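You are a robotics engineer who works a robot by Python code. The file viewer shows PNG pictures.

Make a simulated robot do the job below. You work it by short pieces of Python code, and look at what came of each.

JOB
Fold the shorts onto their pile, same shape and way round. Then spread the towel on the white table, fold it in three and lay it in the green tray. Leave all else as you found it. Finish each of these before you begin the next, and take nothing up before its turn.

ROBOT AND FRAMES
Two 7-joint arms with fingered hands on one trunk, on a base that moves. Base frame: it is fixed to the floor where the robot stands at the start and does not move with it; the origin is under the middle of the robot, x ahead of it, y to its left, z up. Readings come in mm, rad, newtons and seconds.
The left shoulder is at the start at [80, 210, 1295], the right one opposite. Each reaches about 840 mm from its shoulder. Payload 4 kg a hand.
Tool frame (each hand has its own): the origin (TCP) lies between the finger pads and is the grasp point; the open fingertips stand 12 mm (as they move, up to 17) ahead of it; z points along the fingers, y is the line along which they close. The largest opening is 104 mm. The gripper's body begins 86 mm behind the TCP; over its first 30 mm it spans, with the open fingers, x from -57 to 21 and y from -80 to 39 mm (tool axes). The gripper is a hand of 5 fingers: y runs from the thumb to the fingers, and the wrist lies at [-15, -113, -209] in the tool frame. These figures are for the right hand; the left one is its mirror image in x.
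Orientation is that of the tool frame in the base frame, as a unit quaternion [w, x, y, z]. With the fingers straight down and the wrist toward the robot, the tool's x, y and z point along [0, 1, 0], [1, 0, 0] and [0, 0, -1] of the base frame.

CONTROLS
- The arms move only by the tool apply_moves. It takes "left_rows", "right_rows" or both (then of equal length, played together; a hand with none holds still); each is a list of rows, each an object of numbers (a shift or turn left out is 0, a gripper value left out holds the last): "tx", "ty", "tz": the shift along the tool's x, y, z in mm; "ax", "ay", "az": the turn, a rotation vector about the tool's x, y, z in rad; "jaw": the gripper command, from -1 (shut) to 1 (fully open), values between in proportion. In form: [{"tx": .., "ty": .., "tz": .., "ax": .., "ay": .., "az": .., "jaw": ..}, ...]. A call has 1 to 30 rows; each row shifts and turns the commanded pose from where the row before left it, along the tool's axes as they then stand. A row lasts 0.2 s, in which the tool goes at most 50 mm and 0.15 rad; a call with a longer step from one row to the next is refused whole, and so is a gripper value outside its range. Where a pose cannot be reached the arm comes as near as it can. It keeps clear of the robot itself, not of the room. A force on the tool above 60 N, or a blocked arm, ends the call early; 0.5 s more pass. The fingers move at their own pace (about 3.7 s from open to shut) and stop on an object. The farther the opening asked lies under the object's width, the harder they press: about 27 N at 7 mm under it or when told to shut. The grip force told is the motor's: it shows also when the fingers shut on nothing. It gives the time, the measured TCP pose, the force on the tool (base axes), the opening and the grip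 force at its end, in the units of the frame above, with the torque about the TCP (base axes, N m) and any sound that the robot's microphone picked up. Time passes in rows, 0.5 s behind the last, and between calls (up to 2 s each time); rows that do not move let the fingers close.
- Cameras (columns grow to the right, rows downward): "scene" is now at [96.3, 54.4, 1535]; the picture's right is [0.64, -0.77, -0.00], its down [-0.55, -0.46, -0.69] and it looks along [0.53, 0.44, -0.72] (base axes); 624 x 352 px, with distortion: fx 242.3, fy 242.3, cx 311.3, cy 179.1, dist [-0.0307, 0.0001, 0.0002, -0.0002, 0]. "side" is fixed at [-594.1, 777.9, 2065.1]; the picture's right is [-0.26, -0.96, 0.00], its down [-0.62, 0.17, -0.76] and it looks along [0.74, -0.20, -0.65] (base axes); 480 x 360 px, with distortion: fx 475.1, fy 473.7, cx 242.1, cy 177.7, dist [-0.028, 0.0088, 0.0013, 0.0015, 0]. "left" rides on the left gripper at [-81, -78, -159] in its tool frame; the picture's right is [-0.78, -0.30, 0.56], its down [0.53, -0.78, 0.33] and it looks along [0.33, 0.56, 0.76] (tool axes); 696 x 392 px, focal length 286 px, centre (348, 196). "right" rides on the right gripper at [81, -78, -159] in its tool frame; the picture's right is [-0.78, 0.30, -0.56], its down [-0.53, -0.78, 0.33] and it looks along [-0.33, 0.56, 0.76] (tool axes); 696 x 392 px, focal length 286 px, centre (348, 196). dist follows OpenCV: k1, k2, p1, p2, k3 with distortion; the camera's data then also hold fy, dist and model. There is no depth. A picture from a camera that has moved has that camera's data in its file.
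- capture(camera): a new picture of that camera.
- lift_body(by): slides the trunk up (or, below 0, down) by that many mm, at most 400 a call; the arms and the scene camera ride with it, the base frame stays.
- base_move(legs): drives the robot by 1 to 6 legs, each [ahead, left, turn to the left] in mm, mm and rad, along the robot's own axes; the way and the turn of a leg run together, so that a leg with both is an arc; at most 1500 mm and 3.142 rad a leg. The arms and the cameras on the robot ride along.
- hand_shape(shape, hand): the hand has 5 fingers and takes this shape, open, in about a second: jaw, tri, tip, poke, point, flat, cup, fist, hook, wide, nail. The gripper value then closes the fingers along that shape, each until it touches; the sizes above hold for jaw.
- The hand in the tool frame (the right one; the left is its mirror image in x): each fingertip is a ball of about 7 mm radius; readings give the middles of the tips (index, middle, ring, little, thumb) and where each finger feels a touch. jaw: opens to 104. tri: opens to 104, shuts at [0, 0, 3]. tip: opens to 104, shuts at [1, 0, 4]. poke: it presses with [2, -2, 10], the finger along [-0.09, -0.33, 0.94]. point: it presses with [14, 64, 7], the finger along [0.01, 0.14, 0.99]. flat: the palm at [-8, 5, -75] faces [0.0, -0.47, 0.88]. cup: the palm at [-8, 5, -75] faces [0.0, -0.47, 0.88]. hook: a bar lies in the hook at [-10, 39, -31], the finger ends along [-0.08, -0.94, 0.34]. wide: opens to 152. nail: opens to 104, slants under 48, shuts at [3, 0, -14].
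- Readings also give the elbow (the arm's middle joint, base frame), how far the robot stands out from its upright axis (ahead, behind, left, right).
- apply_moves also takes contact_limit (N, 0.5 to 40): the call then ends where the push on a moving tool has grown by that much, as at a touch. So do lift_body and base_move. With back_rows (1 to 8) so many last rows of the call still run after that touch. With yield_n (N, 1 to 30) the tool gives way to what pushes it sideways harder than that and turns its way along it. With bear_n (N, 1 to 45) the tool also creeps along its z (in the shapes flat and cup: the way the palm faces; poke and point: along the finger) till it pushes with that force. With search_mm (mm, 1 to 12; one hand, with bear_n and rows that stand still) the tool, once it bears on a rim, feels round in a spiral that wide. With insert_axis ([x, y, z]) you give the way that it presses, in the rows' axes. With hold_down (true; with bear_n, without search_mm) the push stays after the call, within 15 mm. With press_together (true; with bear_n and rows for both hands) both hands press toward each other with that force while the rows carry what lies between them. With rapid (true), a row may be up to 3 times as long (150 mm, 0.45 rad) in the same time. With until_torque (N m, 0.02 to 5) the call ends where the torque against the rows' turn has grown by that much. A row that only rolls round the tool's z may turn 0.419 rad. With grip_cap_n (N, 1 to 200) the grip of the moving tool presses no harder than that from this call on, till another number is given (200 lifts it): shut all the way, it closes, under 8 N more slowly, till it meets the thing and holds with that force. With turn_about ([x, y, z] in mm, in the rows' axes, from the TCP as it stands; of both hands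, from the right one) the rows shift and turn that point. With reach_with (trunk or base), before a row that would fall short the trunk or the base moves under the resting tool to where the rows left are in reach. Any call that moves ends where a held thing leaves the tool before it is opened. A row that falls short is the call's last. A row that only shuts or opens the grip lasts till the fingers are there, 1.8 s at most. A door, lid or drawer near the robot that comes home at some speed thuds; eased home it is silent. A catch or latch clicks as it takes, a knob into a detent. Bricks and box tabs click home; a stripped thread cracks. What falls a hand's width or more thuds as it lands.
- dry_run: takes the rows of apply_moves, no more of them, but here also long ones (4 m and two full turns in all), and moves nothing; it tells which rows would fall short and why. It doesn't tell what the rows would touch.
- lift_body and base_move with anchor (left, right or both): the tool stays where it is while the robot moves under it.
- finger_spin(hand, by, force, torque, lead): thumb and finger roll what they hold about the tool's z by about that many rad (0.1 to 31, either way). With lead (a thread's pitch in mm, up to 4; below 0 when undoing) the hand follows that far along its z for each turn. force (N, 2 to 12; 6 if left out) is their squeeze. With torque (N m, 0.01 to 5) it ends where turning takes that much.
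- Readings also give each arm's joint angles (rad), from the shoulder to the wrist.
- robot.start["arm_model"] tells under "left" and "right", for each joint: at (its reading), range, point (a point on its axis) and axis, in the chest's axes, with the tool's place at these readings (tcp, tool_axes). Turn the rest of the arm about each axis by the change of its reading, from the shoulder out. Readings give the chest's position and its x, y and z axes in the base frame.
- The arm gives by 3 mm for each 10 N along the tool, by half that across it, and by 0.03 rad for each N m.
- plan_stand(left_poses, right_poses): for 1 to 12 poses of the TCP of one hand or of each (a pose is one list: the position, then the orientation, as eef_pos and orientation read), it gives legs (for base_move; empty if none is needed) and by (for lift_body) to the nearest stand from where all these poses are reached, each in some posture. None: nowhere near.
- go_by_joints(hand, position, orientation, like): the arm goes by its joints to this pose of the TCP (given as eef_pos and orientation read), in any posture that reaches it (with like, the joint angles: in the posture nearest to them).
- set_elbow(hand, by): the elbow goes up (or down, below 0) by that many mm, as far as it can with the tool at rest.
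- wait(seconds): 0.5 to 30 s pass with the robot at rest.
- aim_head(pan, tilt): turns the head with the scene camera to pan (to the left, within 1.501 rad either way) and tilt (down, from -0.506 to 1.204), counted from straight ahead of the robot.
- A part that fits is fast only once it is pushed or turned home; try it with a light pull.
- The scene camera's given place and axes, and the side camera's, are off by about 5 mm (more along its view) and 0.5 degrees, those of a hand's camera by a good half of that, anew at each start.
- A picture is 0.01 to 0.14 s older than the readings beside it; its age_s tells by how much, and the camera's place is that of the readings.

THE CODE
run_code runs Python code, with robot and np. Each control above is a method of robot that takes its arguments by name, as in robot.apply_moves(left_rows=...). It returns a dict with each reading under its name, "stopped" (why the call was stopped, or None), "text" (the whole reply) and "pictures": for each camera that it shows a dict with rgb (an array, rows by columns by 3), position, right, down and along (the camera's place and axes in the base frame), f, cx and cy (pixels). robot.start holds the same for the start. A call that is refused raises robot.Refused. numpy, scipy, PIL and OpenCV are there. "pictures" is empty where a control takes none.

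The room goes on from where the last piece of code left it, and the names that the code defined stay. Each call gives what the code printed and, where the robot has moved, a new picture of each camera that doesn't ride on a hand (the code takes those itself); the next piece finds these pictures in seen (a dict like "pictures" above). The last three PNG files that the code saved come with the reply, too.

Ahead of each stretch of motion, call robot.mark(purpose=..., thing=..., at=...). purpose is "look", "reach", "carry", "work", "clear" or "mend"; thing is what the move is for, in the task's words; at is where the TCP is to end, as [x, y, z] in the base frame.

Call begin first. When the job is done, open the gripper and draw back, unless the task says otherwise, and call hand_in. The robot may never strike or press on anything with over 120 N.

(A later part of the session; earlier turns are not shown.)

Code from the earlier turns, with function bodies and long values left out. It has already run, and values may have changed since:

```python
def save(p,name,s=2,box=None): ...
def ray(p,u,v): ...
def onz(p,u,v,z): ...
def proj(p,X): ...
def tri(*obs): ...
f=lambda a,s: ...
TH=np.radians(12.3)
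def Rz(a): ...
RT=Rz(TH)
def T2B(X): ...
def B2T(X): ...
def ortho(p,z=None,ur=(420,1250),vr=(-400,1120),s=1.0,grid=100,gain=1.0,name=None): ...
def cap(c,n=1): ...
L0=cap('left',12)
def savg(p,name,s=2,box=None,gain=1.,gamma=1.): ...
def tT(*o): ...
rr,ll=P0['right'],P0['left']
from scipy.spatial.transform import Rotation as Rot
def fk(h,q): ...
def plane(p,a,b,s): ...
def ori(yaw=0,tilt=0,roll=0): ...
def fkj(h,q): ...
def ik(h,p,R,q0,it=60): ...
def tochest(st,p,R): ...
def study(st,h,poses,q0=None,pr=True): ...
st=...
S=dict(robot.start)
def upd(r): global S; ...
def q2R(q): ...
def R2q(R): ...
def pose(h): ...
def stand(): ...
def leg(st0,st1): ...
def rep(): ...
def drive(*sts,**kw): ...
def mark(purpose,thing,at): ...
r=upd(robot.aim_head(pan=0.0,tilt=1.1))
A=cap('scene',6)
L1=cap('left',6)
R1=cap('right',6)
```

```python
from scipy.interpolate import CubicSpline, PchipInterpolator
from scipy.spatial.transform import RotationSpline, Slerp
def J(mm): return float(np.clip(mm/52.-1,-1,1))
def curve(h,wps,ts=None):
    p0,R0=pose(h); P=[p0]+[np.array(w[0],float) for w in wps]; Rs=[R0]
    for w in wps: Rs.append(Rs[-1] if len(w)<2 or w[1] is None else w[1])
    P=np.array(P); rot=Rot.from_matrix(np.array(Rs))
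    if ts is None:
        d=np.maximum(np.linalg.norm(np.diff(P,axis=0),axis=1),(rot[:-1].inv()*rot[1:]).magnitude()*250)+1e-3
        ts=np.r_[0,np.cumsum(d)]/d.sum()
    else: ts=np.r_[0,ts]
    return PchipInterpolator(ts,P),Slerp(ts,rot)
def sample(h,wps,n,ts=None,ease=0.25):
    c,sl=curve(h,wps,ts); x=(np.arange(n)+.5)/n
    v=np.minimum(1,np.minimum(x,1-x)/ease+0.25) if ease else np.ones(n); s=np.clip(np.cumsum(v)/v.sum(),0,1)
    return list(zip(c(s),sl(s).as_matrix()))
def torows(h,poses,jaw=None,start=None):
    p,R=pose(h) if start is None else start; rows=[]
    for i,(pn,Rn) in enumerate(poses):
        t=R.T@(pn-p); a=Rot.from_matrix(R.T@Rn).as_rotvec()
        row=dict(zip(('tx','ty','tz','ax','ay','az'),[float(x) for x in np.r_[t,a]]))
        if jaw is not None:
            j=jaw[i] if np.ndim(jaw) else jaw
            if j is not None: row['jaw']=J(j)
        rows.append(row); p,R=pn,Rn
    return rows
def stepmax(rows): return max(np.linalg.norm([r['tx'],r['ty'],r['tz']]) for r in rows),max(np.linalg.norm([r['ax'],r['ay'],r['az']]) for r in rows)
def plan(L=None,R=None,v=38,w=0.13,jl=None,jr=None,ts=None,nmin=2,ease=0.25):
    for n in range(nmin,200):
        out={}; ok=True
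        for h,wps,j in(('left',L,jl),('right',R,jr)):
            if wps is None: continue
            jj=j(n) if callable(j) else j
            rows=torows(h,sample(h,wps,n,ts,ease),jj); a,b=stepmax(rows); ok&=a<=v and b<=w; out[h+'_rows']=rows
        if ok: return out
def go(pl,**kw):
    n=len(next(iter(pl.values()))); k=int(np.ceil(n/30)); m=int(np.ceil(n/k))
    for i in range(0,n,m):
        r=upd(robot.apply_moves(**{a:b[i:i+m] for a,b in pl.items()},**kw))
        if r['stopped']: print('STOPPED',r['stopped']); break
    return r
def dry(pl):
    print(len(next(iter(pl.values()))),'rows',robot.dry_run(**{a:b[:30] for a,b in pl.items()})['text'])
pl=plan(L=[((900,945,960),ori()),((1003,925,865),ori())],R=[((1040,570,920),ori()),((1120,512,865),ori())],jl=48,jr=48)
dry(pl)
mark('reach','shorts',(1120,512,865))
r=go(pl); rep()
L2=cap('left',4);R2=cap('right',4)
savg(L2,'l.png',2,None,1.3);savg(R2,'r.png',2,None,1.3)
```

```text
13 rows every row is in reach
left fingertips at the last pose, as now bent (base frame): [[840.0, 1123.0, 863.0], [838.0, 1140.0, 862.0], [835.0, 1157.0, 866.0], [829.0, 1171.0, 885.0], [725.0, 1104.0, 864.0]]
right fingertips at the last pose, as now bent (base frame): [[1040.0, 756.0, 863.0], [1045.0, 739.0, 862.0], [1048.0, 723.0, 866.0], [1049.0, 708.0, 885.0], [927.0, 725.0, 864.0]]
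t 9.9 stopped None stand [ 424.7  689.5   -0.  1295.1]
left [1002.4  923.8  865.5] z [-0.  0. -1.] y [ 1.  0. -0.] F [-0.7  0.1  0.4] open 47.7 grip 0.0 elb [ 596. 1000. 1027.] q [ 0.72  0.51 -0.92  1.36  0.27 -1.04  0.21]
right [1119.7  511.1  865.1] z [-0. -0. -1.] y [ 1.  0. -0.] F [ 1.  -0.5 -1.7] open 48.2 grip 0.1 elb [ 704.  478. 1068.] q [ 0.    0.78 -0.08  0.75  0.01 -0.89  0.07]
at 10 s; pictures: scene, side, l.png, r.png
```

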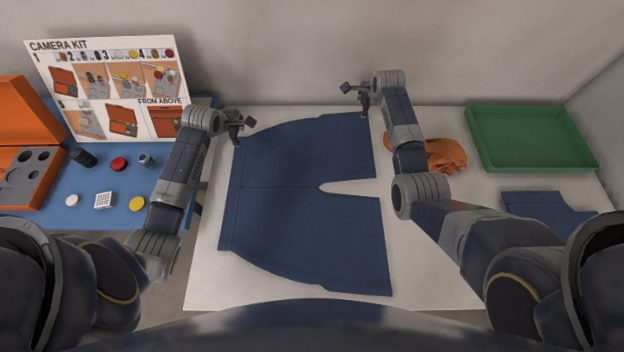

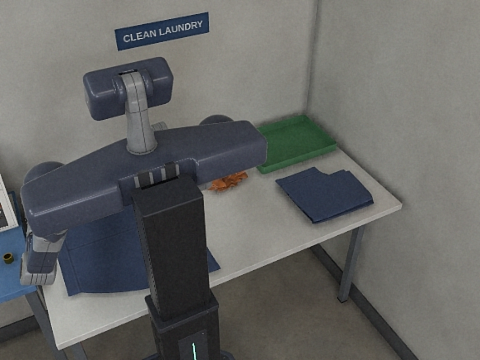

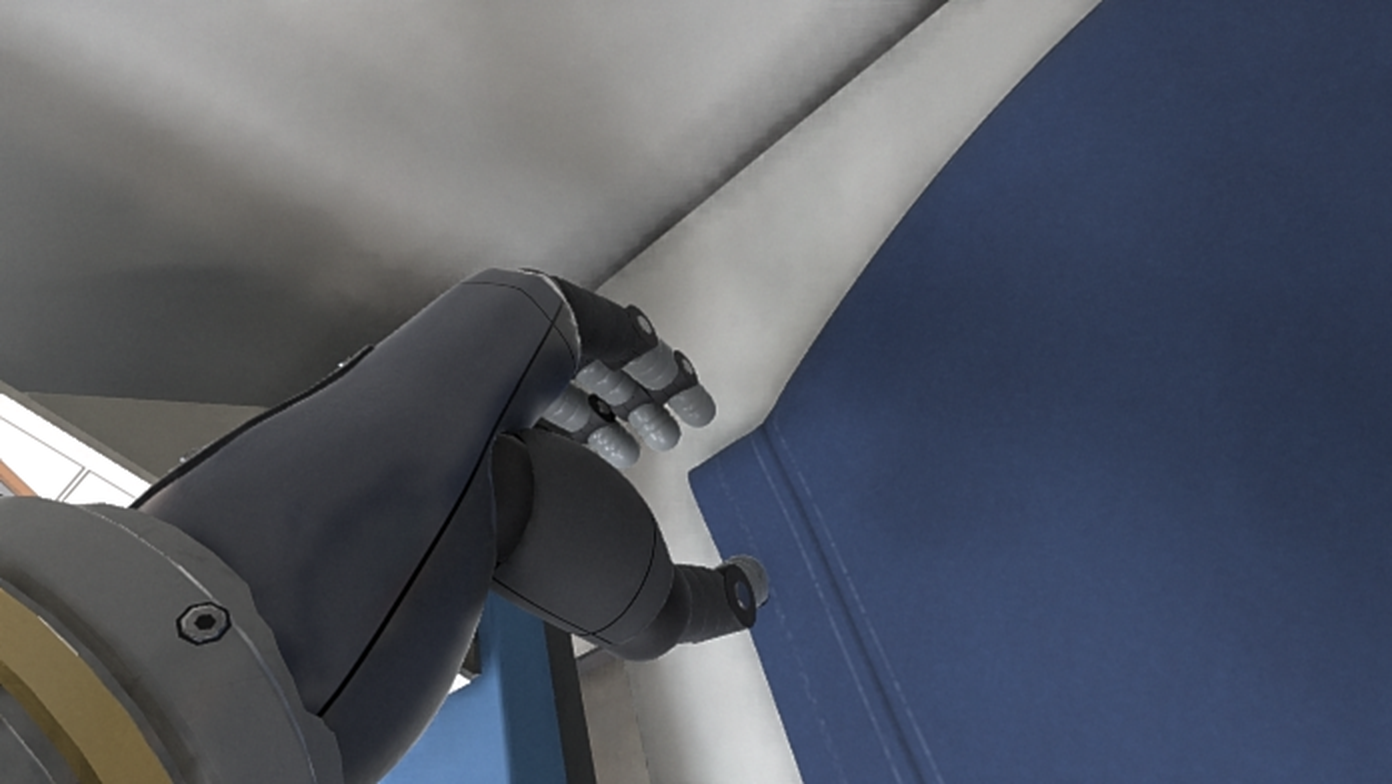

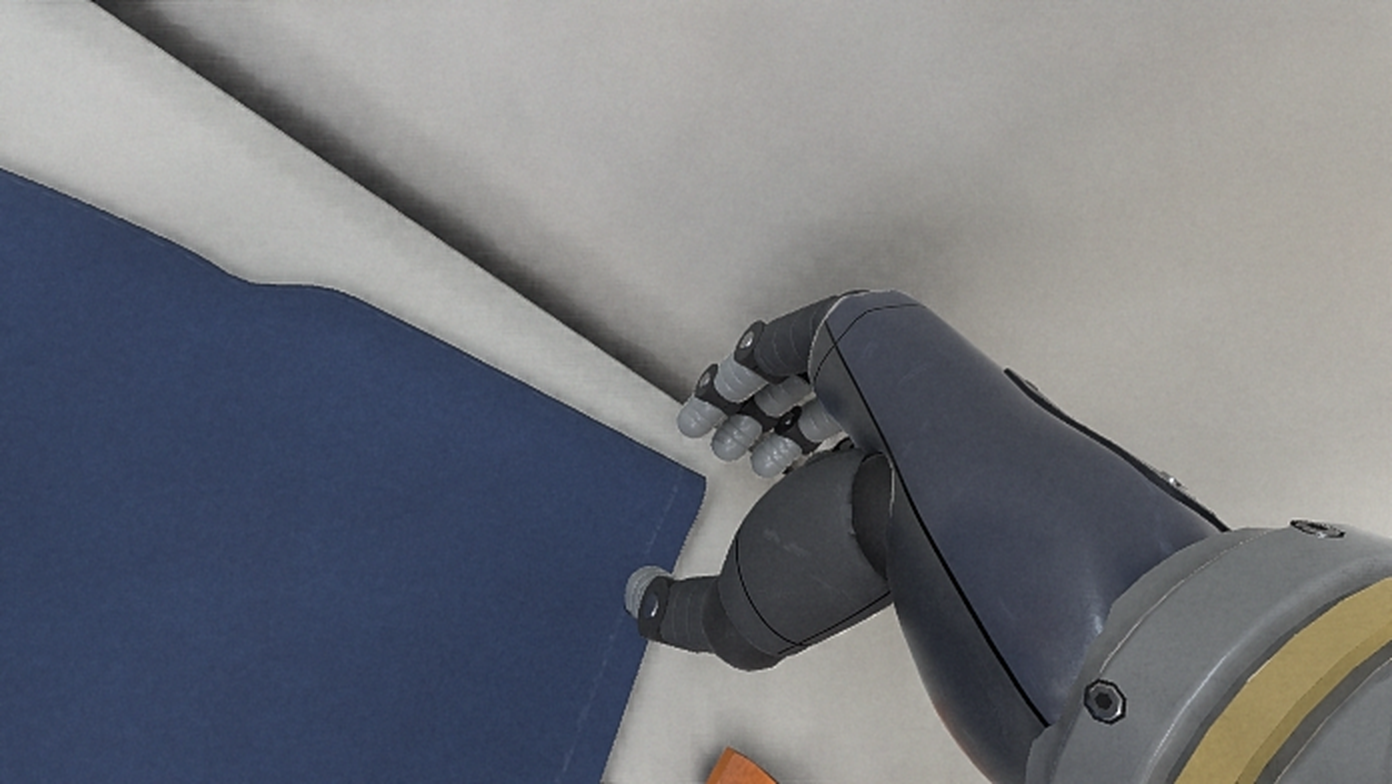

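```python
A2=cap('scene',6)
print('waist far',tT((L1,*f((614,103),1.5)),(R1,*f((193,59),1.5)),(L2,*f((688,471),2))))
print('waist far',tT((L1,*f((614,103),1.5)),(L2,*f((688,471),2))))
print('band far',tT((L1,*f((645,81),1.5)),(R1,*f((255,102),1.5)),(L2,*f((762,425),2))))
print('notch',tT((R1,*f((545,225),1.5)),(R2,*f((250,283),2))))
for z in (800,805,810): print(z,B2T(onz(R2,*f((706,478),2),z)).round(1),B2T(onz(L2,*f((688,471),2),z)).round(1))
print(S['left_fingertips'],S['right_fingertips'])
ortho(A2,z=806,name='o1.png',ur=(450,1250),vr=(350,1100),s=1.5,grid=50,gain=1.3)
```

```text
waist far (array([1038.,  950.,  820.]), [0.9, 2.9, 2.1])
waist far (array([1040.,  950.,  819.]), [0.1, 0.1])
band far (array([1041.,  911.,  814.]), [0.5, 2.0, 1.5])
notch (array([1134.,  666.,  800.]), [0.1, 0.1])
800 [1165.9  472.6  800. ] [1051.   959.8  800. ]
805 [1163.1  475.3  805. ] [1048.2  957.2  805. ]
810 [1160.4  477.9  810. ] [1045.3  954.6  810. ]
[[-6.3, 31.2, 4.4], [10.0, 30.8, 4.2], [26.9, 31.9, 0.6], [41.4, 32.8, -11.6], [0.5, -31.2, 2.9]] [[6.4, 30.6, 3.6], [-10.5, 30.3, 4.7], [-27.9, 32.2, -0.3], [-43.7, 34.2, -11.9], [-0.4, -31.7, 2.9]]
at 10 s; pictures: o1.png
```

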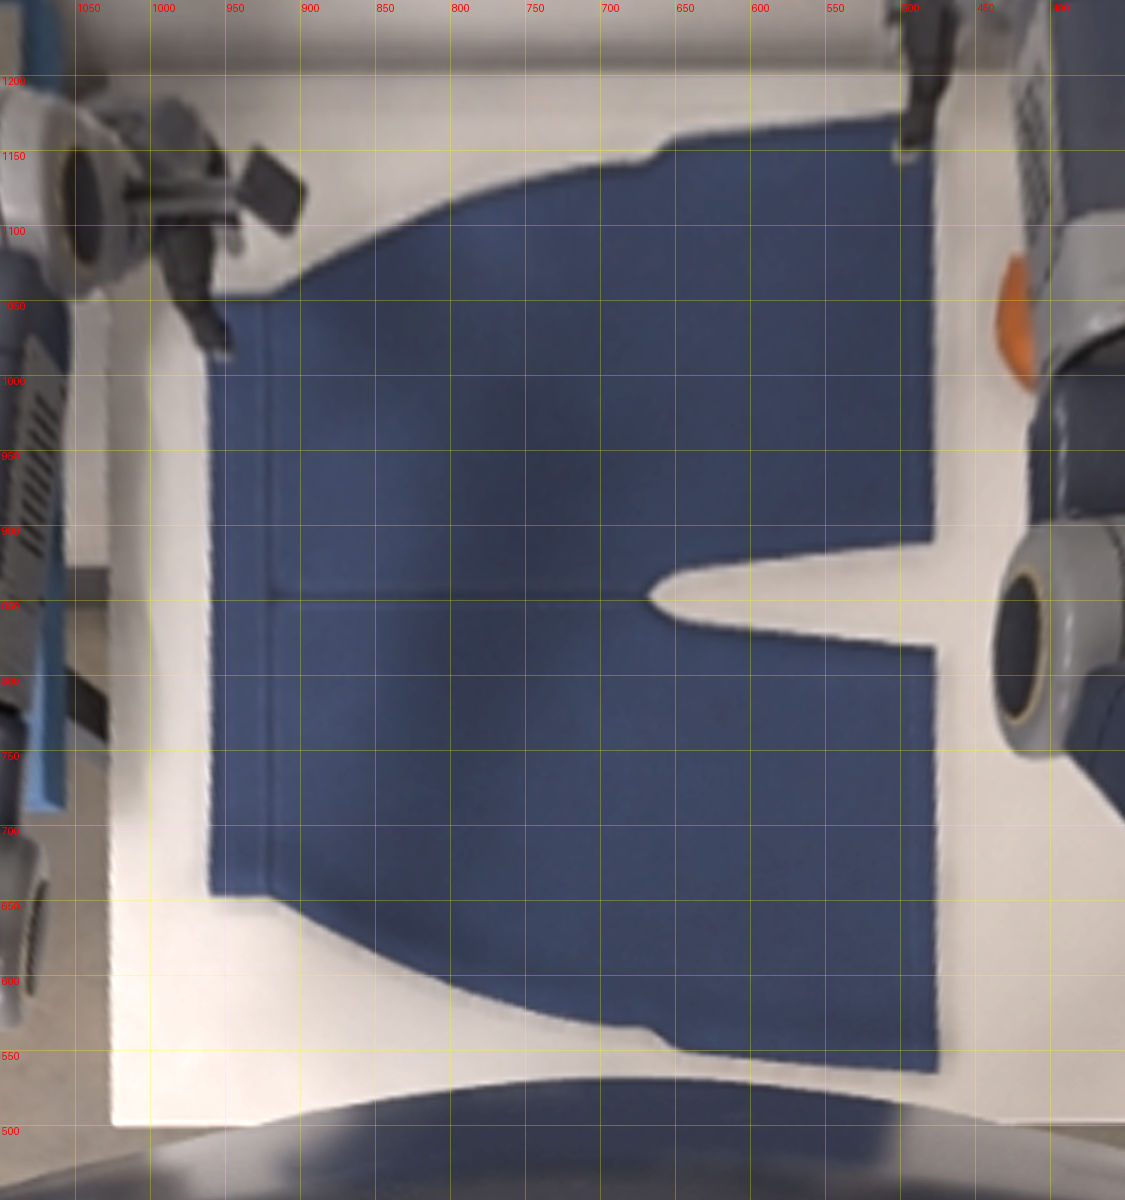

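```python
mark('reach','shorts',(1123,504,812))
r=go(plan(L=[((1004,925,820),ori())],R=[((1124,504,820),ori())],v=18)); rep()
still=lambda n,j=None:[dict(tx=0.,**({} if j is None else {'jaw':J(j)})) for i in range(n)]
r=upd(robot.apply_moves(left_rows=still(5),right_rows=still(5),bear_n=7)); print(r['text']); rep()
```

```text
t 11.6 stopped None stand [ 424.7  689.5   -0.  1295.1]
left [1003.7  925.1  820.2] z [-0.  0. -1.] y [ 1.  0. -0.] F [-2.4  2.  -0.2] open 47.7 grip 0.0 elb [ 592.  993. 1023.] q [ 0.7   0.48 -0.92  1.23  0.26 -0.9   0.2 ]
right [1123.9  503.6  820.8] z [ 0. -0. -1.] y [ 1. -0.  0.] F [ 0.2 -0.4 -0.9] open 48.2 grip 0.0 elb [ 709.  477. 1073.] q [ 0.    0.81 -0.08  0.56  0.01 -0.71  0.07]
time_s: 13.0
left_eef_pos: [783.8, 1118.0, 813.8]
left_orientation: [0.002, 0.627, 0.779, 0.003]
left_force: [-0.2, -0.4, 6.6]
left_mean force: [-1.13, -0.04, 3.07]
left_torque: [-0.09, 0.17, 0.3]
left_opening: 48.0
left_gripper_force: 0.0
left_shape: jaw
left_fingertips: [[-6.3, 31.2, 4.4], [10.0, 30.8, 4.2], [26.9, 31.9, 0.6], [41.4, 32.8, -11.6], [-0.6, -32.3, 2.9]]
left_joint angles: [0.691, 0.473, -0.92, 1.204, 0.255, -0.864, 0.192]
left_elbow: [367.0, 1095.0, 1023.0]
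right_eef_pos: [991.1, 732.1, 812.9]
right_orientation: [0.002, 0.629, 0.777, 0.001]
right_force: [-0.4, -1.6, 8.2]
right_mean force: [0.27, -1.37, 3.02]
right_torque: [0.04, 0.37, 0.11]
right_opening: 48.9
right_gripper_force: 0.0
right_shape: jaw
right_fingertips: [[6.4, 30.6, 3.6], [-10.5, 30.3, 4.7], [-27.9, 32.2, -0.3], [-43.7, 34.2, -11.9], [-0.2, -33.3, 2.3]]
right_joint angles: [0.002, 0.827, -0.075, 0.492, 0.012, -0.67, 0.07]
right_elbow: [595.0, 619.0, 1078.0]
left joints allow a turn about the tool's z of: [1.571, -1.92]
right joints allow a turn about the tool's z of: [0.698, -0.524]
trunk travel left (down, up): [-670.0, 170.0]
robot x, y, heading: [268.1, 764.2, 0.214]
stands out: [760.0, 270.0, 360.0, 270.0]
chest position: [270.5, 764.0, 1295.3]
chest axes: [[0.9765, 0.2155, -0.0009], [-0.2155, 0.9765, -0.0001], [0.0009, 0.0003, 1.0]]
head pan, tilt: [0.0, 1.101]
t 13.0 stopped None stand [ 424.7  689.5   -0.  1295.3]
left [1004.   925.4  813.8] z [ 0.01  0.   -1.  ] y [1.   0.   0.01] F [-0.3 -0.3  6.6] open 48.0 grip 0.0 elb [ 592.  992. 1023.] q [ 0.69  0.47 -0.92  1.2   0.26 -0.86  0.19]
right [1124.3  504.2  812.9] z [ 0. -0. -1.] y [ 1. -0.  0.] F [-0.7 -1.5  8.2] open 48.9 grip 0.0 elb [ 713.  478. 1078.] q [ 0.    0.83 -0.08  0.49  0.01 -0.67  0.07]
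at 13 s; pictures: scene, side
```

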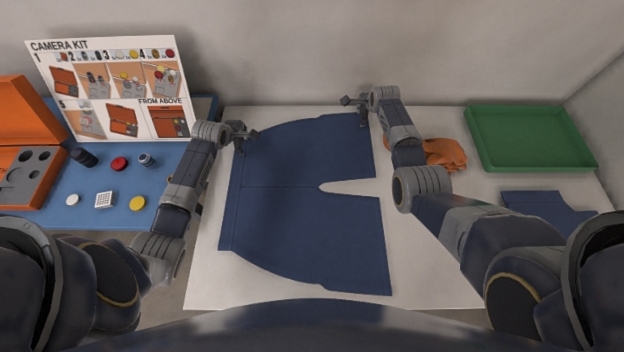

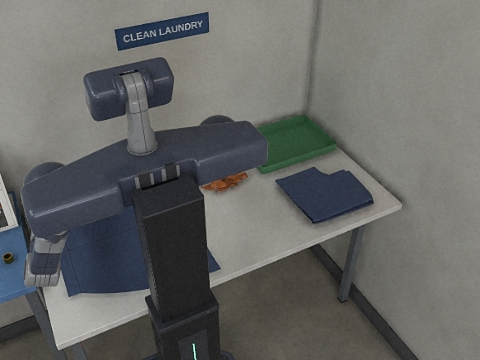

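```python
def closing(a,b=0,n=6): return [dict(jaw=J(x)) for x in np.linspace(a,b,n+1)[1:]]
r=upd(robot.apply_moves(left_rows=closing(48,0,4),right_rows=closing(48,0,4),bear_n=7)); print(r['text']); rep()
def hands(box=(200,100,500,392),s=2.4,g=1.5,name='h.png',n=3):
    global HL,HR
    HL=cap('left',n);HR=cap('right',n)
    a=np.hstack([HL['rgb'][box[1]:box[3],box[0]:box[2]],HR['rgb'][box[1]:box[3],696-box[2]:696-box[0]]])
    savg({'rgb':a},name,s,None,g)
hands()
```

```text
time_s: 16.7
left_eef_pos: [784.3, 1117.7, 813.3]
left_orientation: [0.002, 0.627, 0.779, 0.001]
left_force: [-2.4, -0.9, 5.9]
left_mean force: [-1.99, -0.71, 7.12]
left_torque: [-0.15, -0.01, 0.25]
left_opening: 9.4
left_gripper_force: 27.1
left_shape: jaw
left_fingertips: [[-7.1, 11.9, 3.0], [10.9, 10.3, 1.8], [27.0, 8.4, -0.3], [43.2, 9.8, -11.6], [-1.4, -1.9, -1.1]]
left_joint angles: [0.689, 0.471, -0.92, 1.204, 0.255, -0.864, 0.192]
left_elbow: [367.0, 1095.0, 1023.0]
right_eef_pos: [990.9, 732.9, 812.0]
right_orientation: [0.003, 0.629, 0.777, 0.003]
right_force: [-0.3, 0.5, 6.1]
right_mean force: [1.15, -0.01, 7.06]
right_torque: [0.0, 0.24, 0.07]
right_opening: 10.9
right_gripper_force: 26.4
right_shape: jaw
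right_fingertips: [[4.9, 12.1, 3.7], [-11.2, 10.8, 2.4], [-26.7, 9.1, 1.0], [-41.5, 10.8, -12.3], [2.2, -3.9, -0.4]]
right_joint angles: [0.002, 0.82, -0.075, 0.503, 0.014, -0.667, 0.068]
right_elbow: [594.0, 618.0, 1076.0]
left joints allow a turn about the tool's z of: [1.571, -1.92]
right joints allow a turn about the tool's z of: [0.698, -0.524]
trunk travel left (down, up): [-670.0, 170.0]
robot x, y, heading: [268.1, 764.2, 0.214]
stands out: [750.0, 270.0, 360.0, 270.0]
chest position: [271.3, 764.3, 1295.2]
chest axes: [[0.9765, 0.2155, -0.0016], [-0.2155, 0.9765, -0.0003], [0.0015, 0.0006, 1.0]]
head pan, tilt: [0.0, 1.101]
t 16.7 stopped None stand [ 424.7  689.5   -0.  1295.2]
left [1004.4  925.   813.3] z [ 0. -0. -1.] y [1. 0. 0.] F [-2.5 -0.4  5.9] open 9.4 grip 27.1 elb [ 592.  992. 1023.] q [ 0.69  0.47 -0.92  1.2   0.26 -0.86  0.19]
right [1124.3  505.   812. ] z [ 0.01 -0.   -1.  ] y [ 1.   -0.    0.01] F [-0.2  0.6  6.1] open 10.9 grip 26.4 elb [ 712.  477. 1076.] q [ 0.    0.82 -0.08  0.5   0.01 -0.67  0.07]
at 17 s; pictures: scene, side, h.png
```

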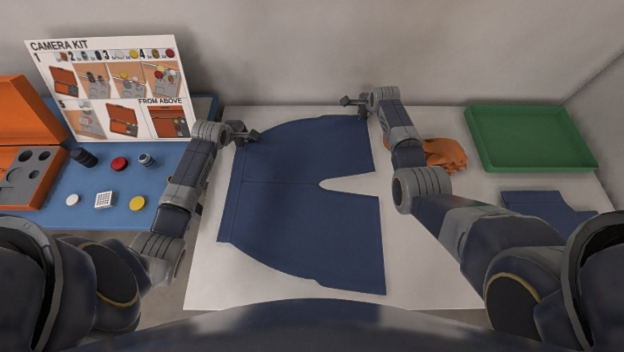

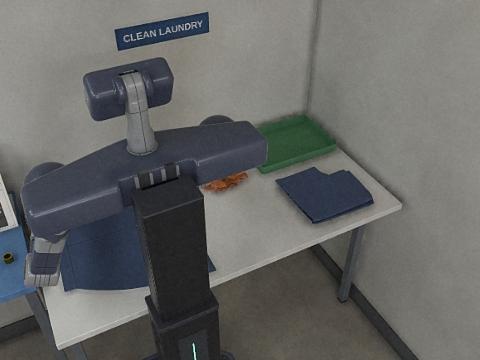

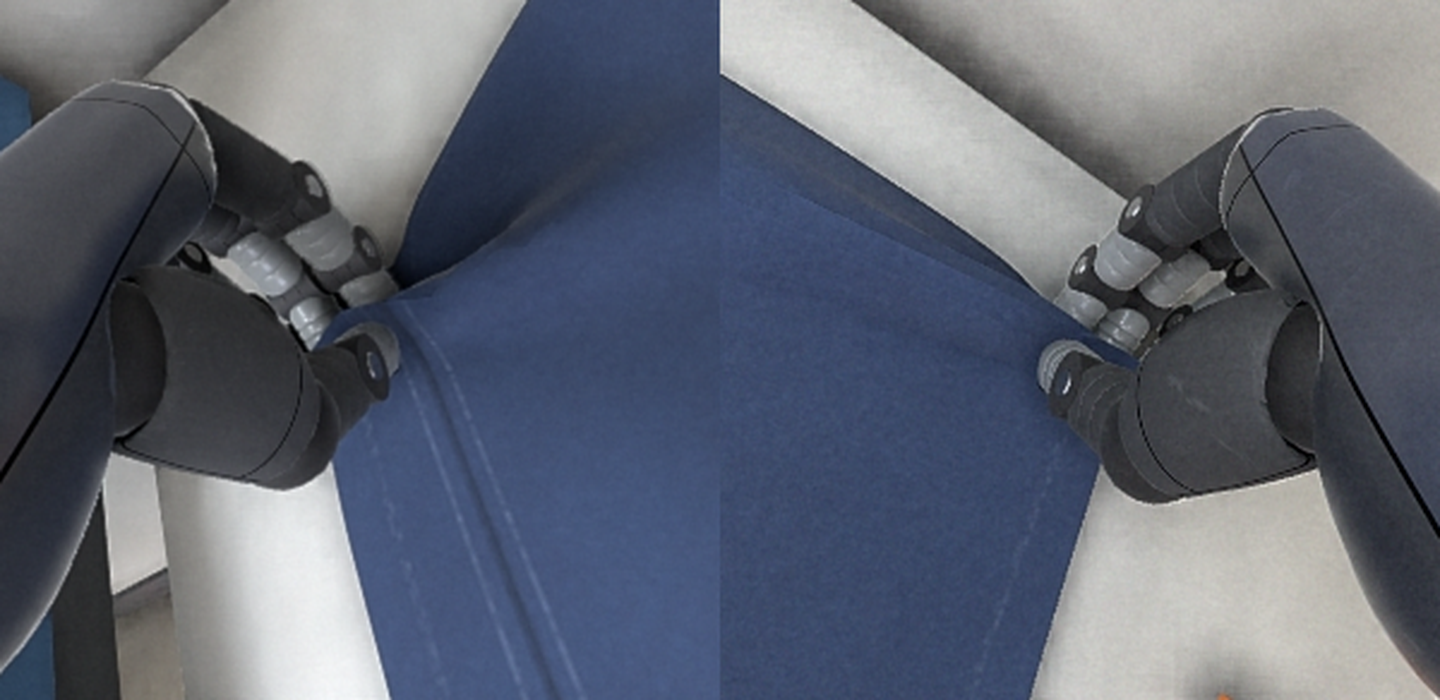

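```python
ZT=801.
A3=cap('scene',6)
ortho(A3,z=803,name='o1.png',ur=(450,1250),vr=(350,1100),s=1.5,grid=50,gain=1.3)
ortho(HL,z=803,name='o2.png',ur=(750,1200),vr=(550,1050),s=1.6,grid=50,gain=1.6)
```

```text
at 17 s; pictures: o1.png, o2.png
```

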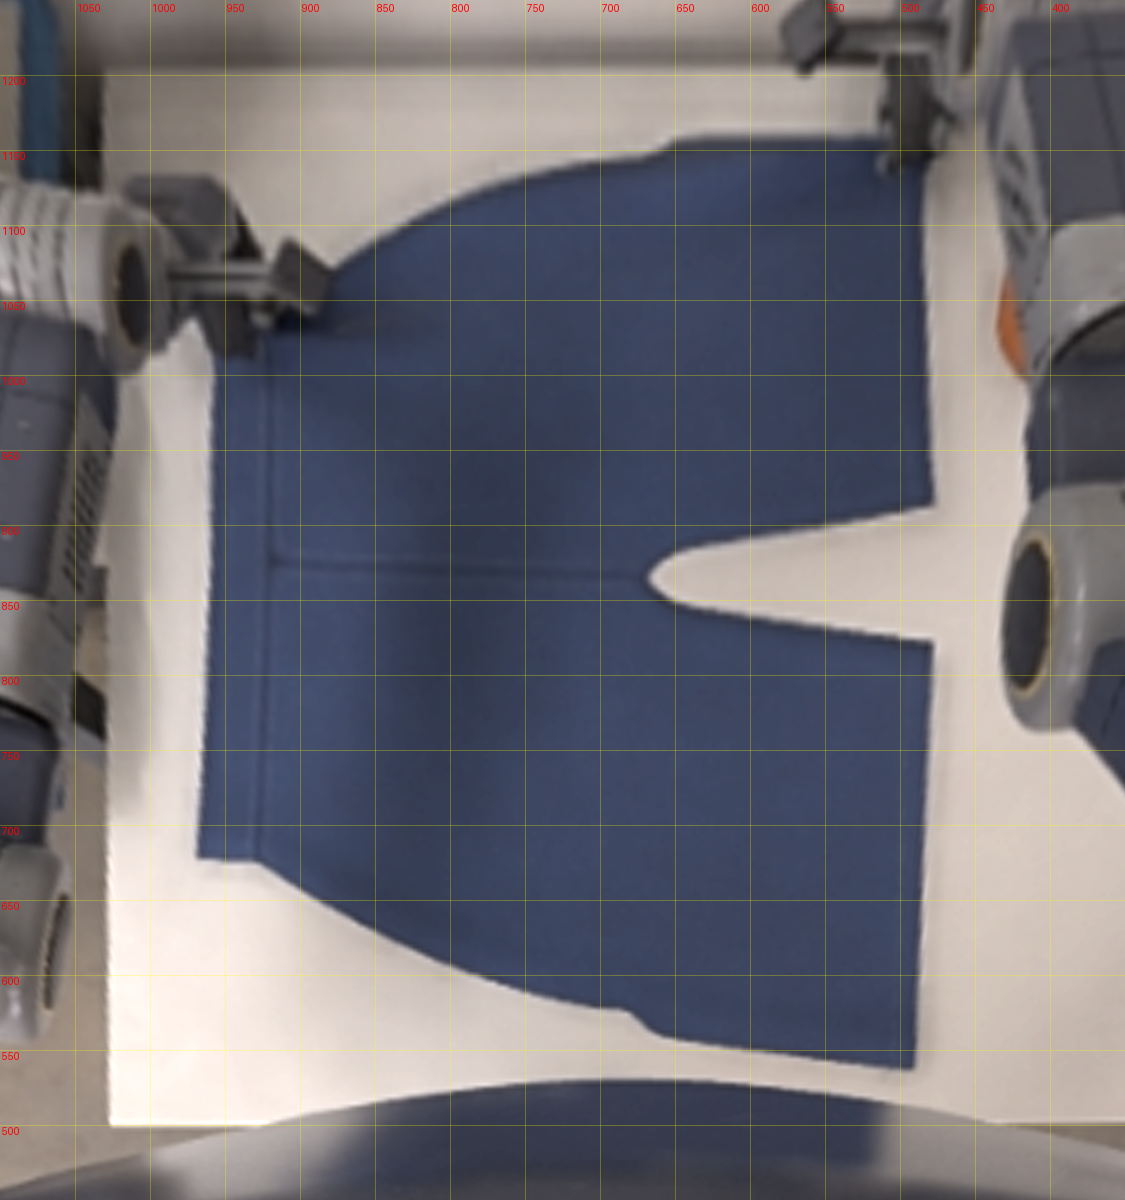

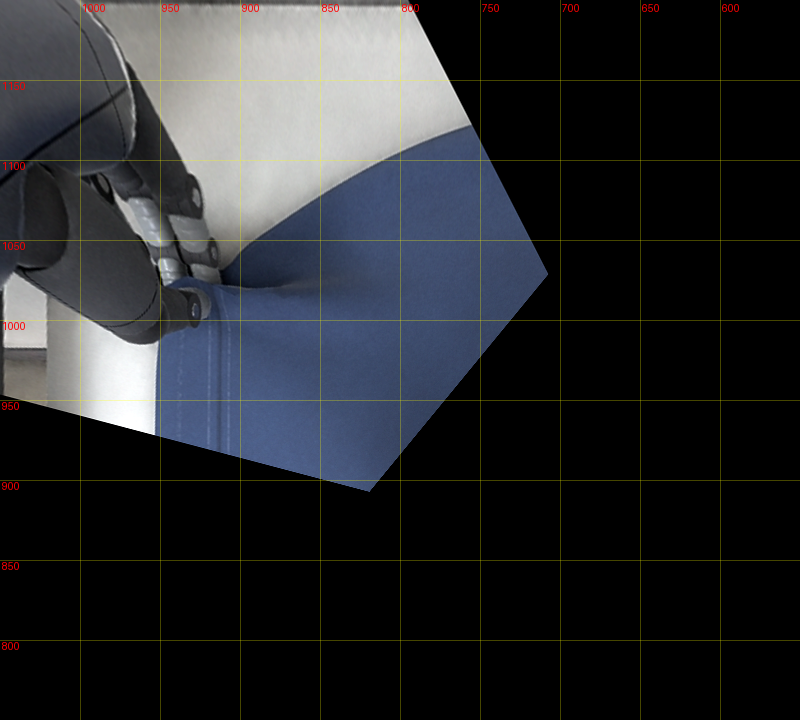

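```python
for u in (295,240):
    st=(u,690,0,1295)
    study(st,'left',[((u+500,930,925),ori(0,15)),((735,937,830),ori(0,35)),((670,937,850),ori(0,35))],S['left_joint angles'])
    study(st,'right',[((u+490,520,1030),ori(0,15)),((605,528,830),ori(0,35)),((540,528,850),ori(0,35))],S['right_joint angles'])
pl=plan(L=[((995,925,850),ori(0,2)),((965,926,895),ori(0,8)),((920,928,925),ori(0,15))],R=[((1112,507,875),ori(0,2)),((1040,510,975),ori(0,8)),((915,515,1032),ori(0,15))],ts=[.22,.6,1],v=24)
dry(pl)
mark('work','shorts',(915,515,1032))
r=go(pl); rep(); hands((100,0,696,392),1.25)
```

```text
l [795 930 925] err 0.0 [ 1.08 -0.   -0.9   1.85  0.17 -0.96 -0.21] elb [353. 894. 995.]
l [735 937 830] err 0.0 [ 0.68 -0.39 -0.19  1.59  1.53 -0.45 -1.77] elb [ 268.  819. 1025.]
l [670 937 850] err 0.0 [ 0.7  -0.59 -0.05  1.75  1.57 -0.61 -1.84] elb [ 232.  781. 1058.]
r [ 785  520 1030] err 0.0 [-0.    0.17 -0.11  2.09 -0.08 -1.36  0.1 ] elb [405. 477. 996.]
r [605 528 830] err 0.0 [ 0.27 -0.83 -0.14  1.72 -0.4   0.37  0.22] elb [ 146.  540. 1107.]
r [540 528 850] err 0.0 [ 0.23 -1.05 -0.08  1.79 -0.32  0.52  0.15] elb [ 110.  539. 1162.]
l [740 930 925] err 0.0 [ 1.08 -0.   -0.9   1.85  0.17 -0.96 -0.21] elb [298. 894. 995.]
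l [735 937 830] err 0.0 [ 0.69 -0.23 -0.32  1.48  1.41 -0.34 -1.6 ] elb [ 248.  849. 1007.]
l [670 937 850] err 0.0 [ 0.71 -0.44 -0.19  1.68  1.42 -0.49 -1.67] elb [ 205.  806. 1032.]
r [ 730  520 1030] err 0.0 [-0.    0.17 -0.11  2.09 -0.08 -1.36  0.1 ] elb [350. 477. 996.]
r [605 528 830] err 0.0 [ 0.29 -0.67 -0.19  1.69 -0.41  0.23  0.24] elb [ 124.  533. 1071.]
r [540 528 850] err 0.0 [ 0.26 -0.9  -0.13  1.8  -0.39  0.35  0.22] elb [  79.  539. 1123.]
18 rows every row is in reach
left fingertips at the last pose, as now bent (base frame): [[714.0, 1095.0, 922.0], [708.0, 1115.0, 923.0], [701.0, 1130.0, 924.0], [696.0, 1146.0, 936.0], [700.0, 1101.0, 923.0]]
right fingertips at the last pose, as now bent (base frame): [[797.0, 703.0, 1029.0], [798.0, 688.0, 1029.0], [798.0, 672.0, 1030.0], [800.0, 656.0, 1043.0], [781.0, 698.0, 1028.0]]
t 21.2 stopped None stand [ 424.7  689.5   -0.  1295.1]
left [919.2 928.2 922.8] z [ 0.25 -0.   -0.97] y [ 0.97 -0.    0.25] F [-0.4 -1.7 -1.2] open 1.6 grip 26.5 elb [478. 882. 996.] q [ 1.04 -0.05 -0.84  1.88  0.17 -0.97 -0.26]
right [ 915.3  512.8 1029.9] z [ 0.25  0.   -0.97] y [0.97 0.   0.25] F [-0.2  1.6 -1.5] open 0.8 grip 27.0 elb [536. 477. 996.] q [ 0.01  0.16 -0.09  2.11 -0.06 -1.37  0.07]
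at 21 s; pictures: scene, side, h.png
```

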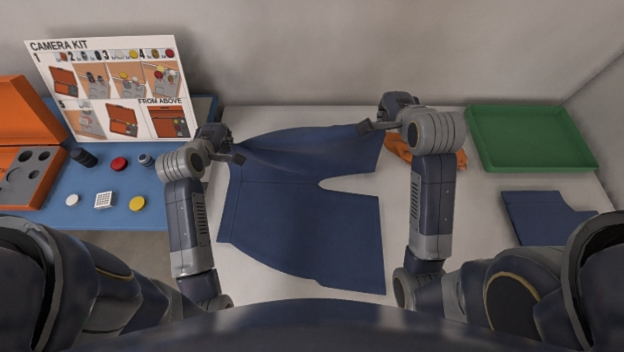

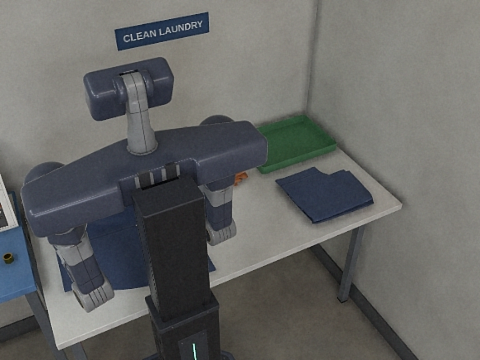

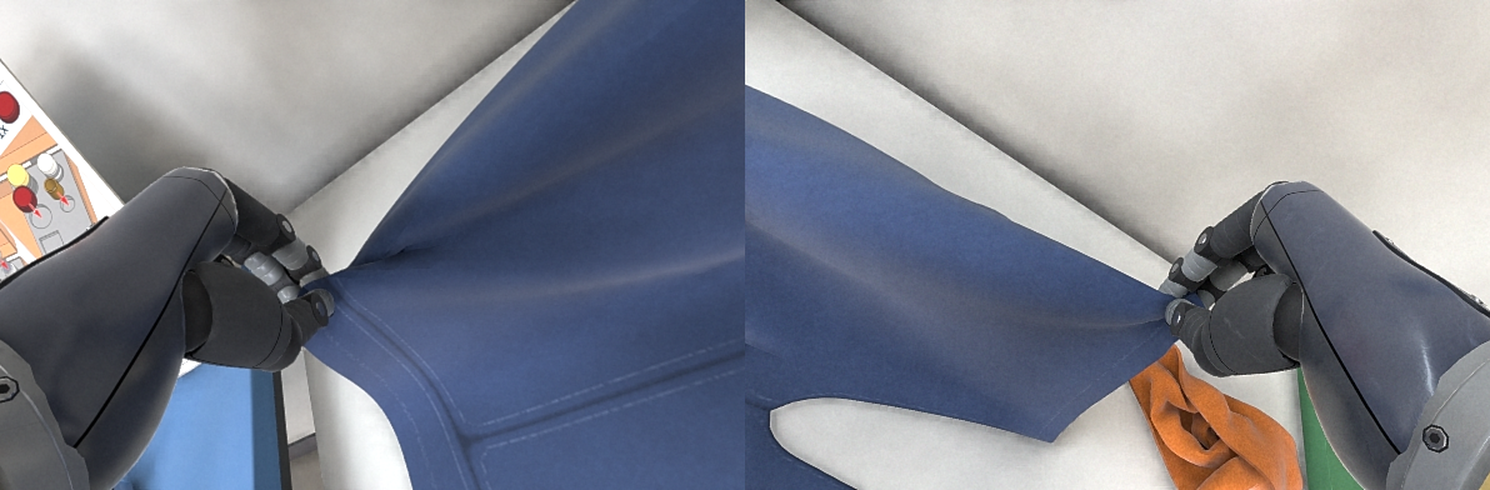

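```python
mark('work','shorts',(640,525,900))
r=drive((205,690,0),anchor='both'); rep()
pl=plan(L=[((850,931,932),ori(0,24)),((765,935,880),ori(0,33))],R=[((790,517,1020),ori(0,24)),((660,524,905),ori(0,33))],ts=[.48,1],v=24)
dry(pl)
r=go(pl); rep(); hands((100,0,696,392),1.25)
A=cap('scene',4); ortho(A,z=803,name='o1.png',ur=(450,1100),vr=(350,1100),s=1.5,grid=50,gain=1.4)
```

```text
t 26.5 stopped None stand [2.0750e+02 6.8740e+02 4.0000e-01 1.2952e+03]
left [920.4 929.6 921.5] z [ 0.26  0.   -0.97] y [ 0.97 -0.    0.26] F [-4.  -1.  -0.5] open 1.4 grip 26.8 elb [ 459. 1008. 1076.] q [ 0.48  0.79 -0.84  0.99  0.34 -0.7   0.28]
right [ 917.3  514.9 1029.5] z [ 0.25  0.   -0.97] y [0.97 0.   0.25] F [-0.1  0.8 -1.2] open 0.8 grip 27.1 elb [ 485.  478. 1068.] q [ 0.    0.78 -0.07  1.2  -0.01 -1.08  0.07]
19 rows every row is in reach
left fingertips at the last pose, as now bent (base frame): [[562.0, 1074.0, 884.0], [552.0, 1088.0, 881.0], [545.0, 1103.0, 882.0], [536.0, 1118.0, 893.0], [549.0, 1073.0, 881.0]]
right fingertips at the last pose, as now bent (base frame): [[543.0, 660.0, 906.0], [547.0, 642.0, 906.0], [540.0, 626.0, 906.0], [539.0, 610.0, 917.0], [535.0, 650.0, 905.0]]
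t 30.9 stopped None stand [2.0750e+02 6.8740e+02 4.0000e-01 1.2952e+03]
left [764.8 934.7 880.7] z [ 0.54 -0.   -0.84] y [0.84 0.   0.54] F [-0.7 -0.6 -1.5] open 1.4 grip 26.7 elb [261. 884. 996.] q [ 1.14 -0.04 -0.93  1.53  0.59 -0.36 -0.67]
right [659.5 523.6 905.2] z [ 0.54 -0.   -0.84] y [0.84 0.   0.54] F [0.1 1.4 0.1] open 0.7 grip 26.7 elb [ 149.  486. 1029.] q [ 0.08 -0.41 -0.16  1.88 -0.36 -0.26  0.31]
at 31 s; pictures: scene, side, h.png, o1.png
```

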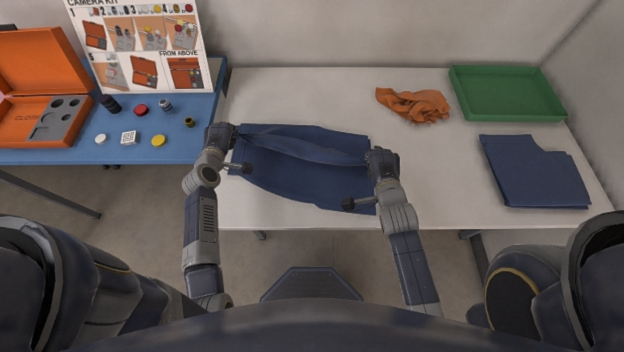

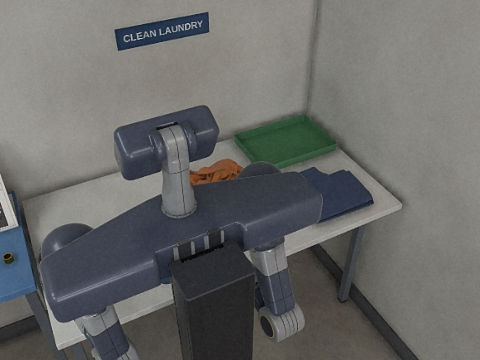

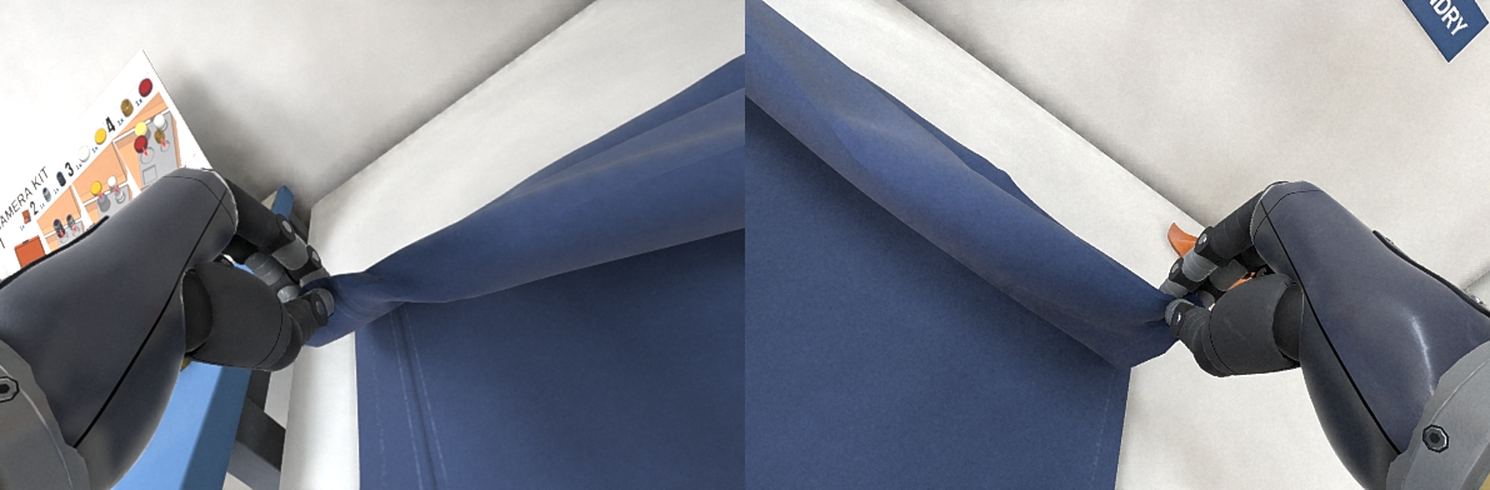

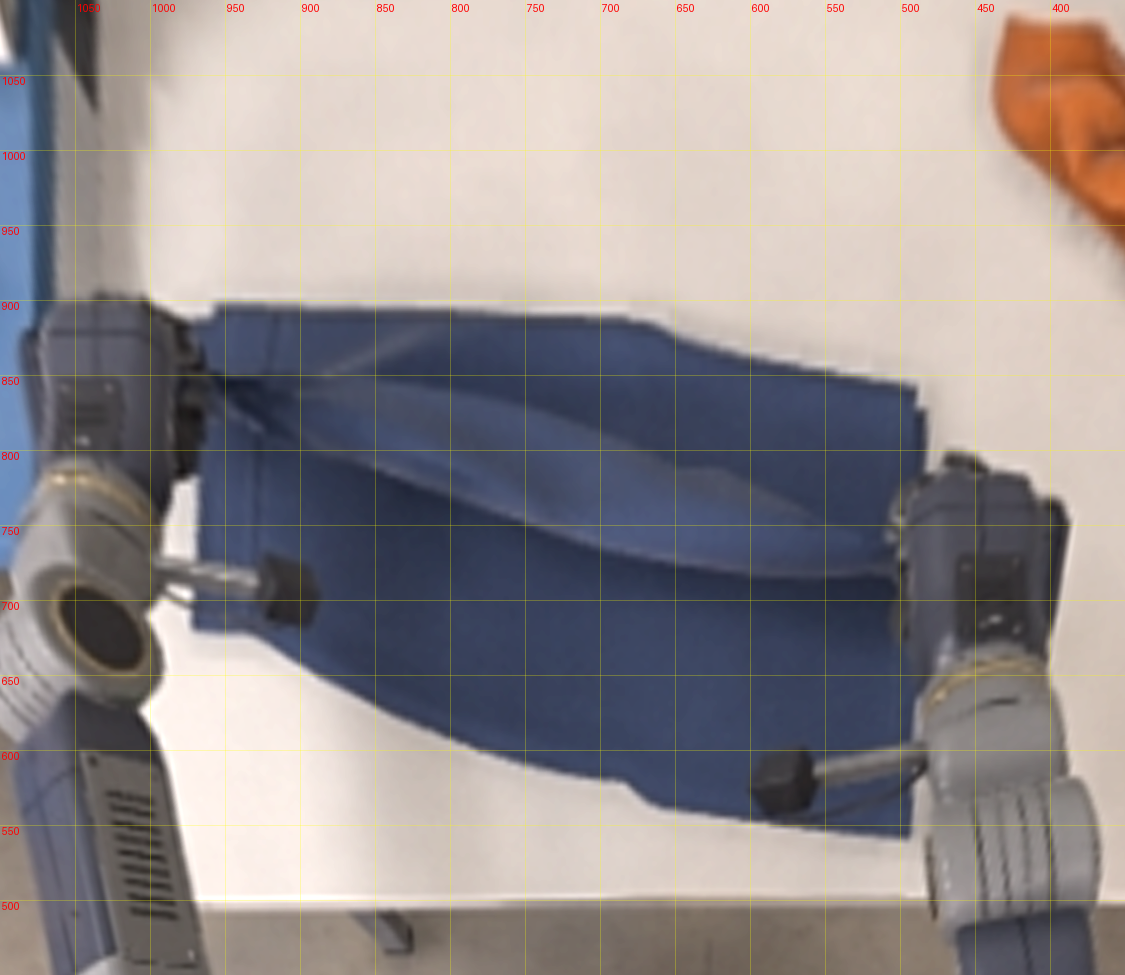

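```python
pl=plan(L=[((735,937,858),ori(0,33)),((714,938,829),ori(0,33))],R=[((610,522,868),ori(0,33)),((578,521,829),ori(0,33))],ts=[.55,1],v=18)
r=go(pl); rep(); hands((100,0,696,392),1.25)
A=cap('scene',4); ortho(A,z=803,name='o1.png',ur=(450,1100),vr=(350,1100),s=1.5,grid=50,gain=1.4)
```

```text
t 33.4 stopped None stand [2.075e+02 6.874e+02 4.000e-01 1.295e+03]
left [713.9 937.4 829.1] z [ 0.55  0.   -0.84] y [ 0.84 -0.01  0.55] F [-0.5 -1.6  1.8] open 1.4 grip 27.2 elb [ 237.  829. 1007.] q [ 1.1  -0.23 -0.66  1.47  1.2  -0.41 -1.48]
right [577.9 521.1 829.5] z [ 0.54 -0.   -0.84] y [ 0.84 -0.    0.54] F [-0.3  3.1  0.1] open 0.7 grip 27.4 elb [  95.  523. 1069.] q [ 0.24 -0.65 -0.17  1.72 -0.43  0.16  0.29]
at 33 s; pictures: scene, side, h.png, o1.png
```

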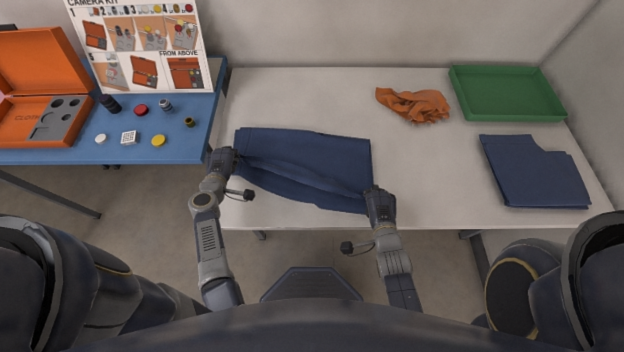

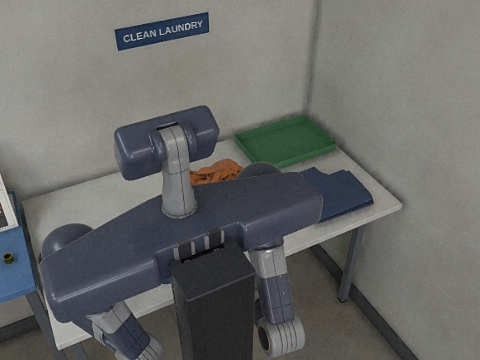

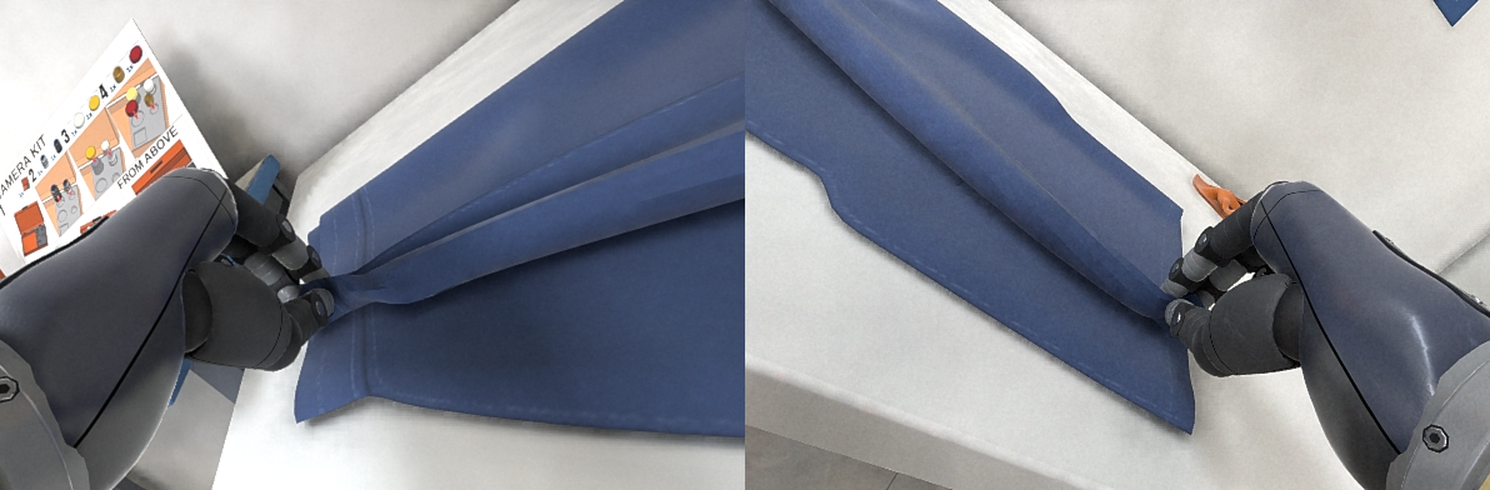

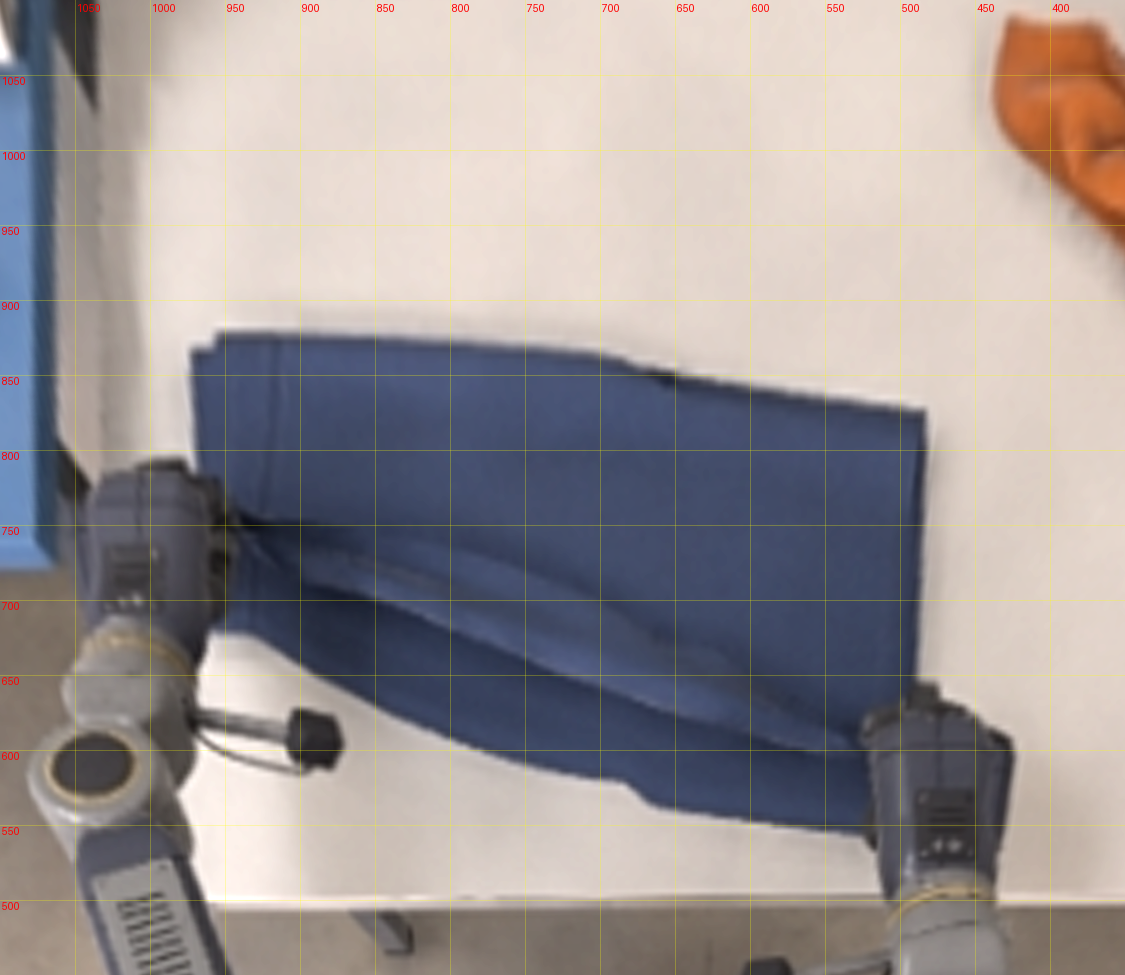

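```python
mark('clear','shorts',(540,521,845))
pl=plan(L=[((708,938,831),ori(0,33))],R=[((572,521,831),ori(0,33))],jl=36,jr=36,nmin=6)
r=go(pl); rep(); hands((100,0,696,392),1.25)
A=cap('scene',4); ortho(A,z=803,name='o1.png',ur=(450,1100),vr=(350,1100),s=1.5,grid=50,gain=1.4)
```

```text
t 35.6 stopped None stand [2.0750e+02 6.8740e+02 4.0000e-01 1.2949e+03]
left [708.1 938.8 829.9] z [ 0.55 -0.   -0.84] y [0.84 0.   0.55] F [-3.  -0.9 -2. ] open 35.8 grip 0.1 elb [ 235.  824. 1008.] q [ 1.1  -0.25 -0.63  1.49  1.2  -0.43 -1.49]
right [572.8 521.2 829.8] z [ 0.55 -0.   -0.84] y [0.84 0.   0.55] F [-0.9 -0.1  0.3] open 38.5 grip 0.0 elb [  92.  523. 1072.] q [ 0.24 -0.67 -0.16  1.72 -0.43  0.16  0.29]
at 36 s; pictures: scene, side, h.png, o1.png
```

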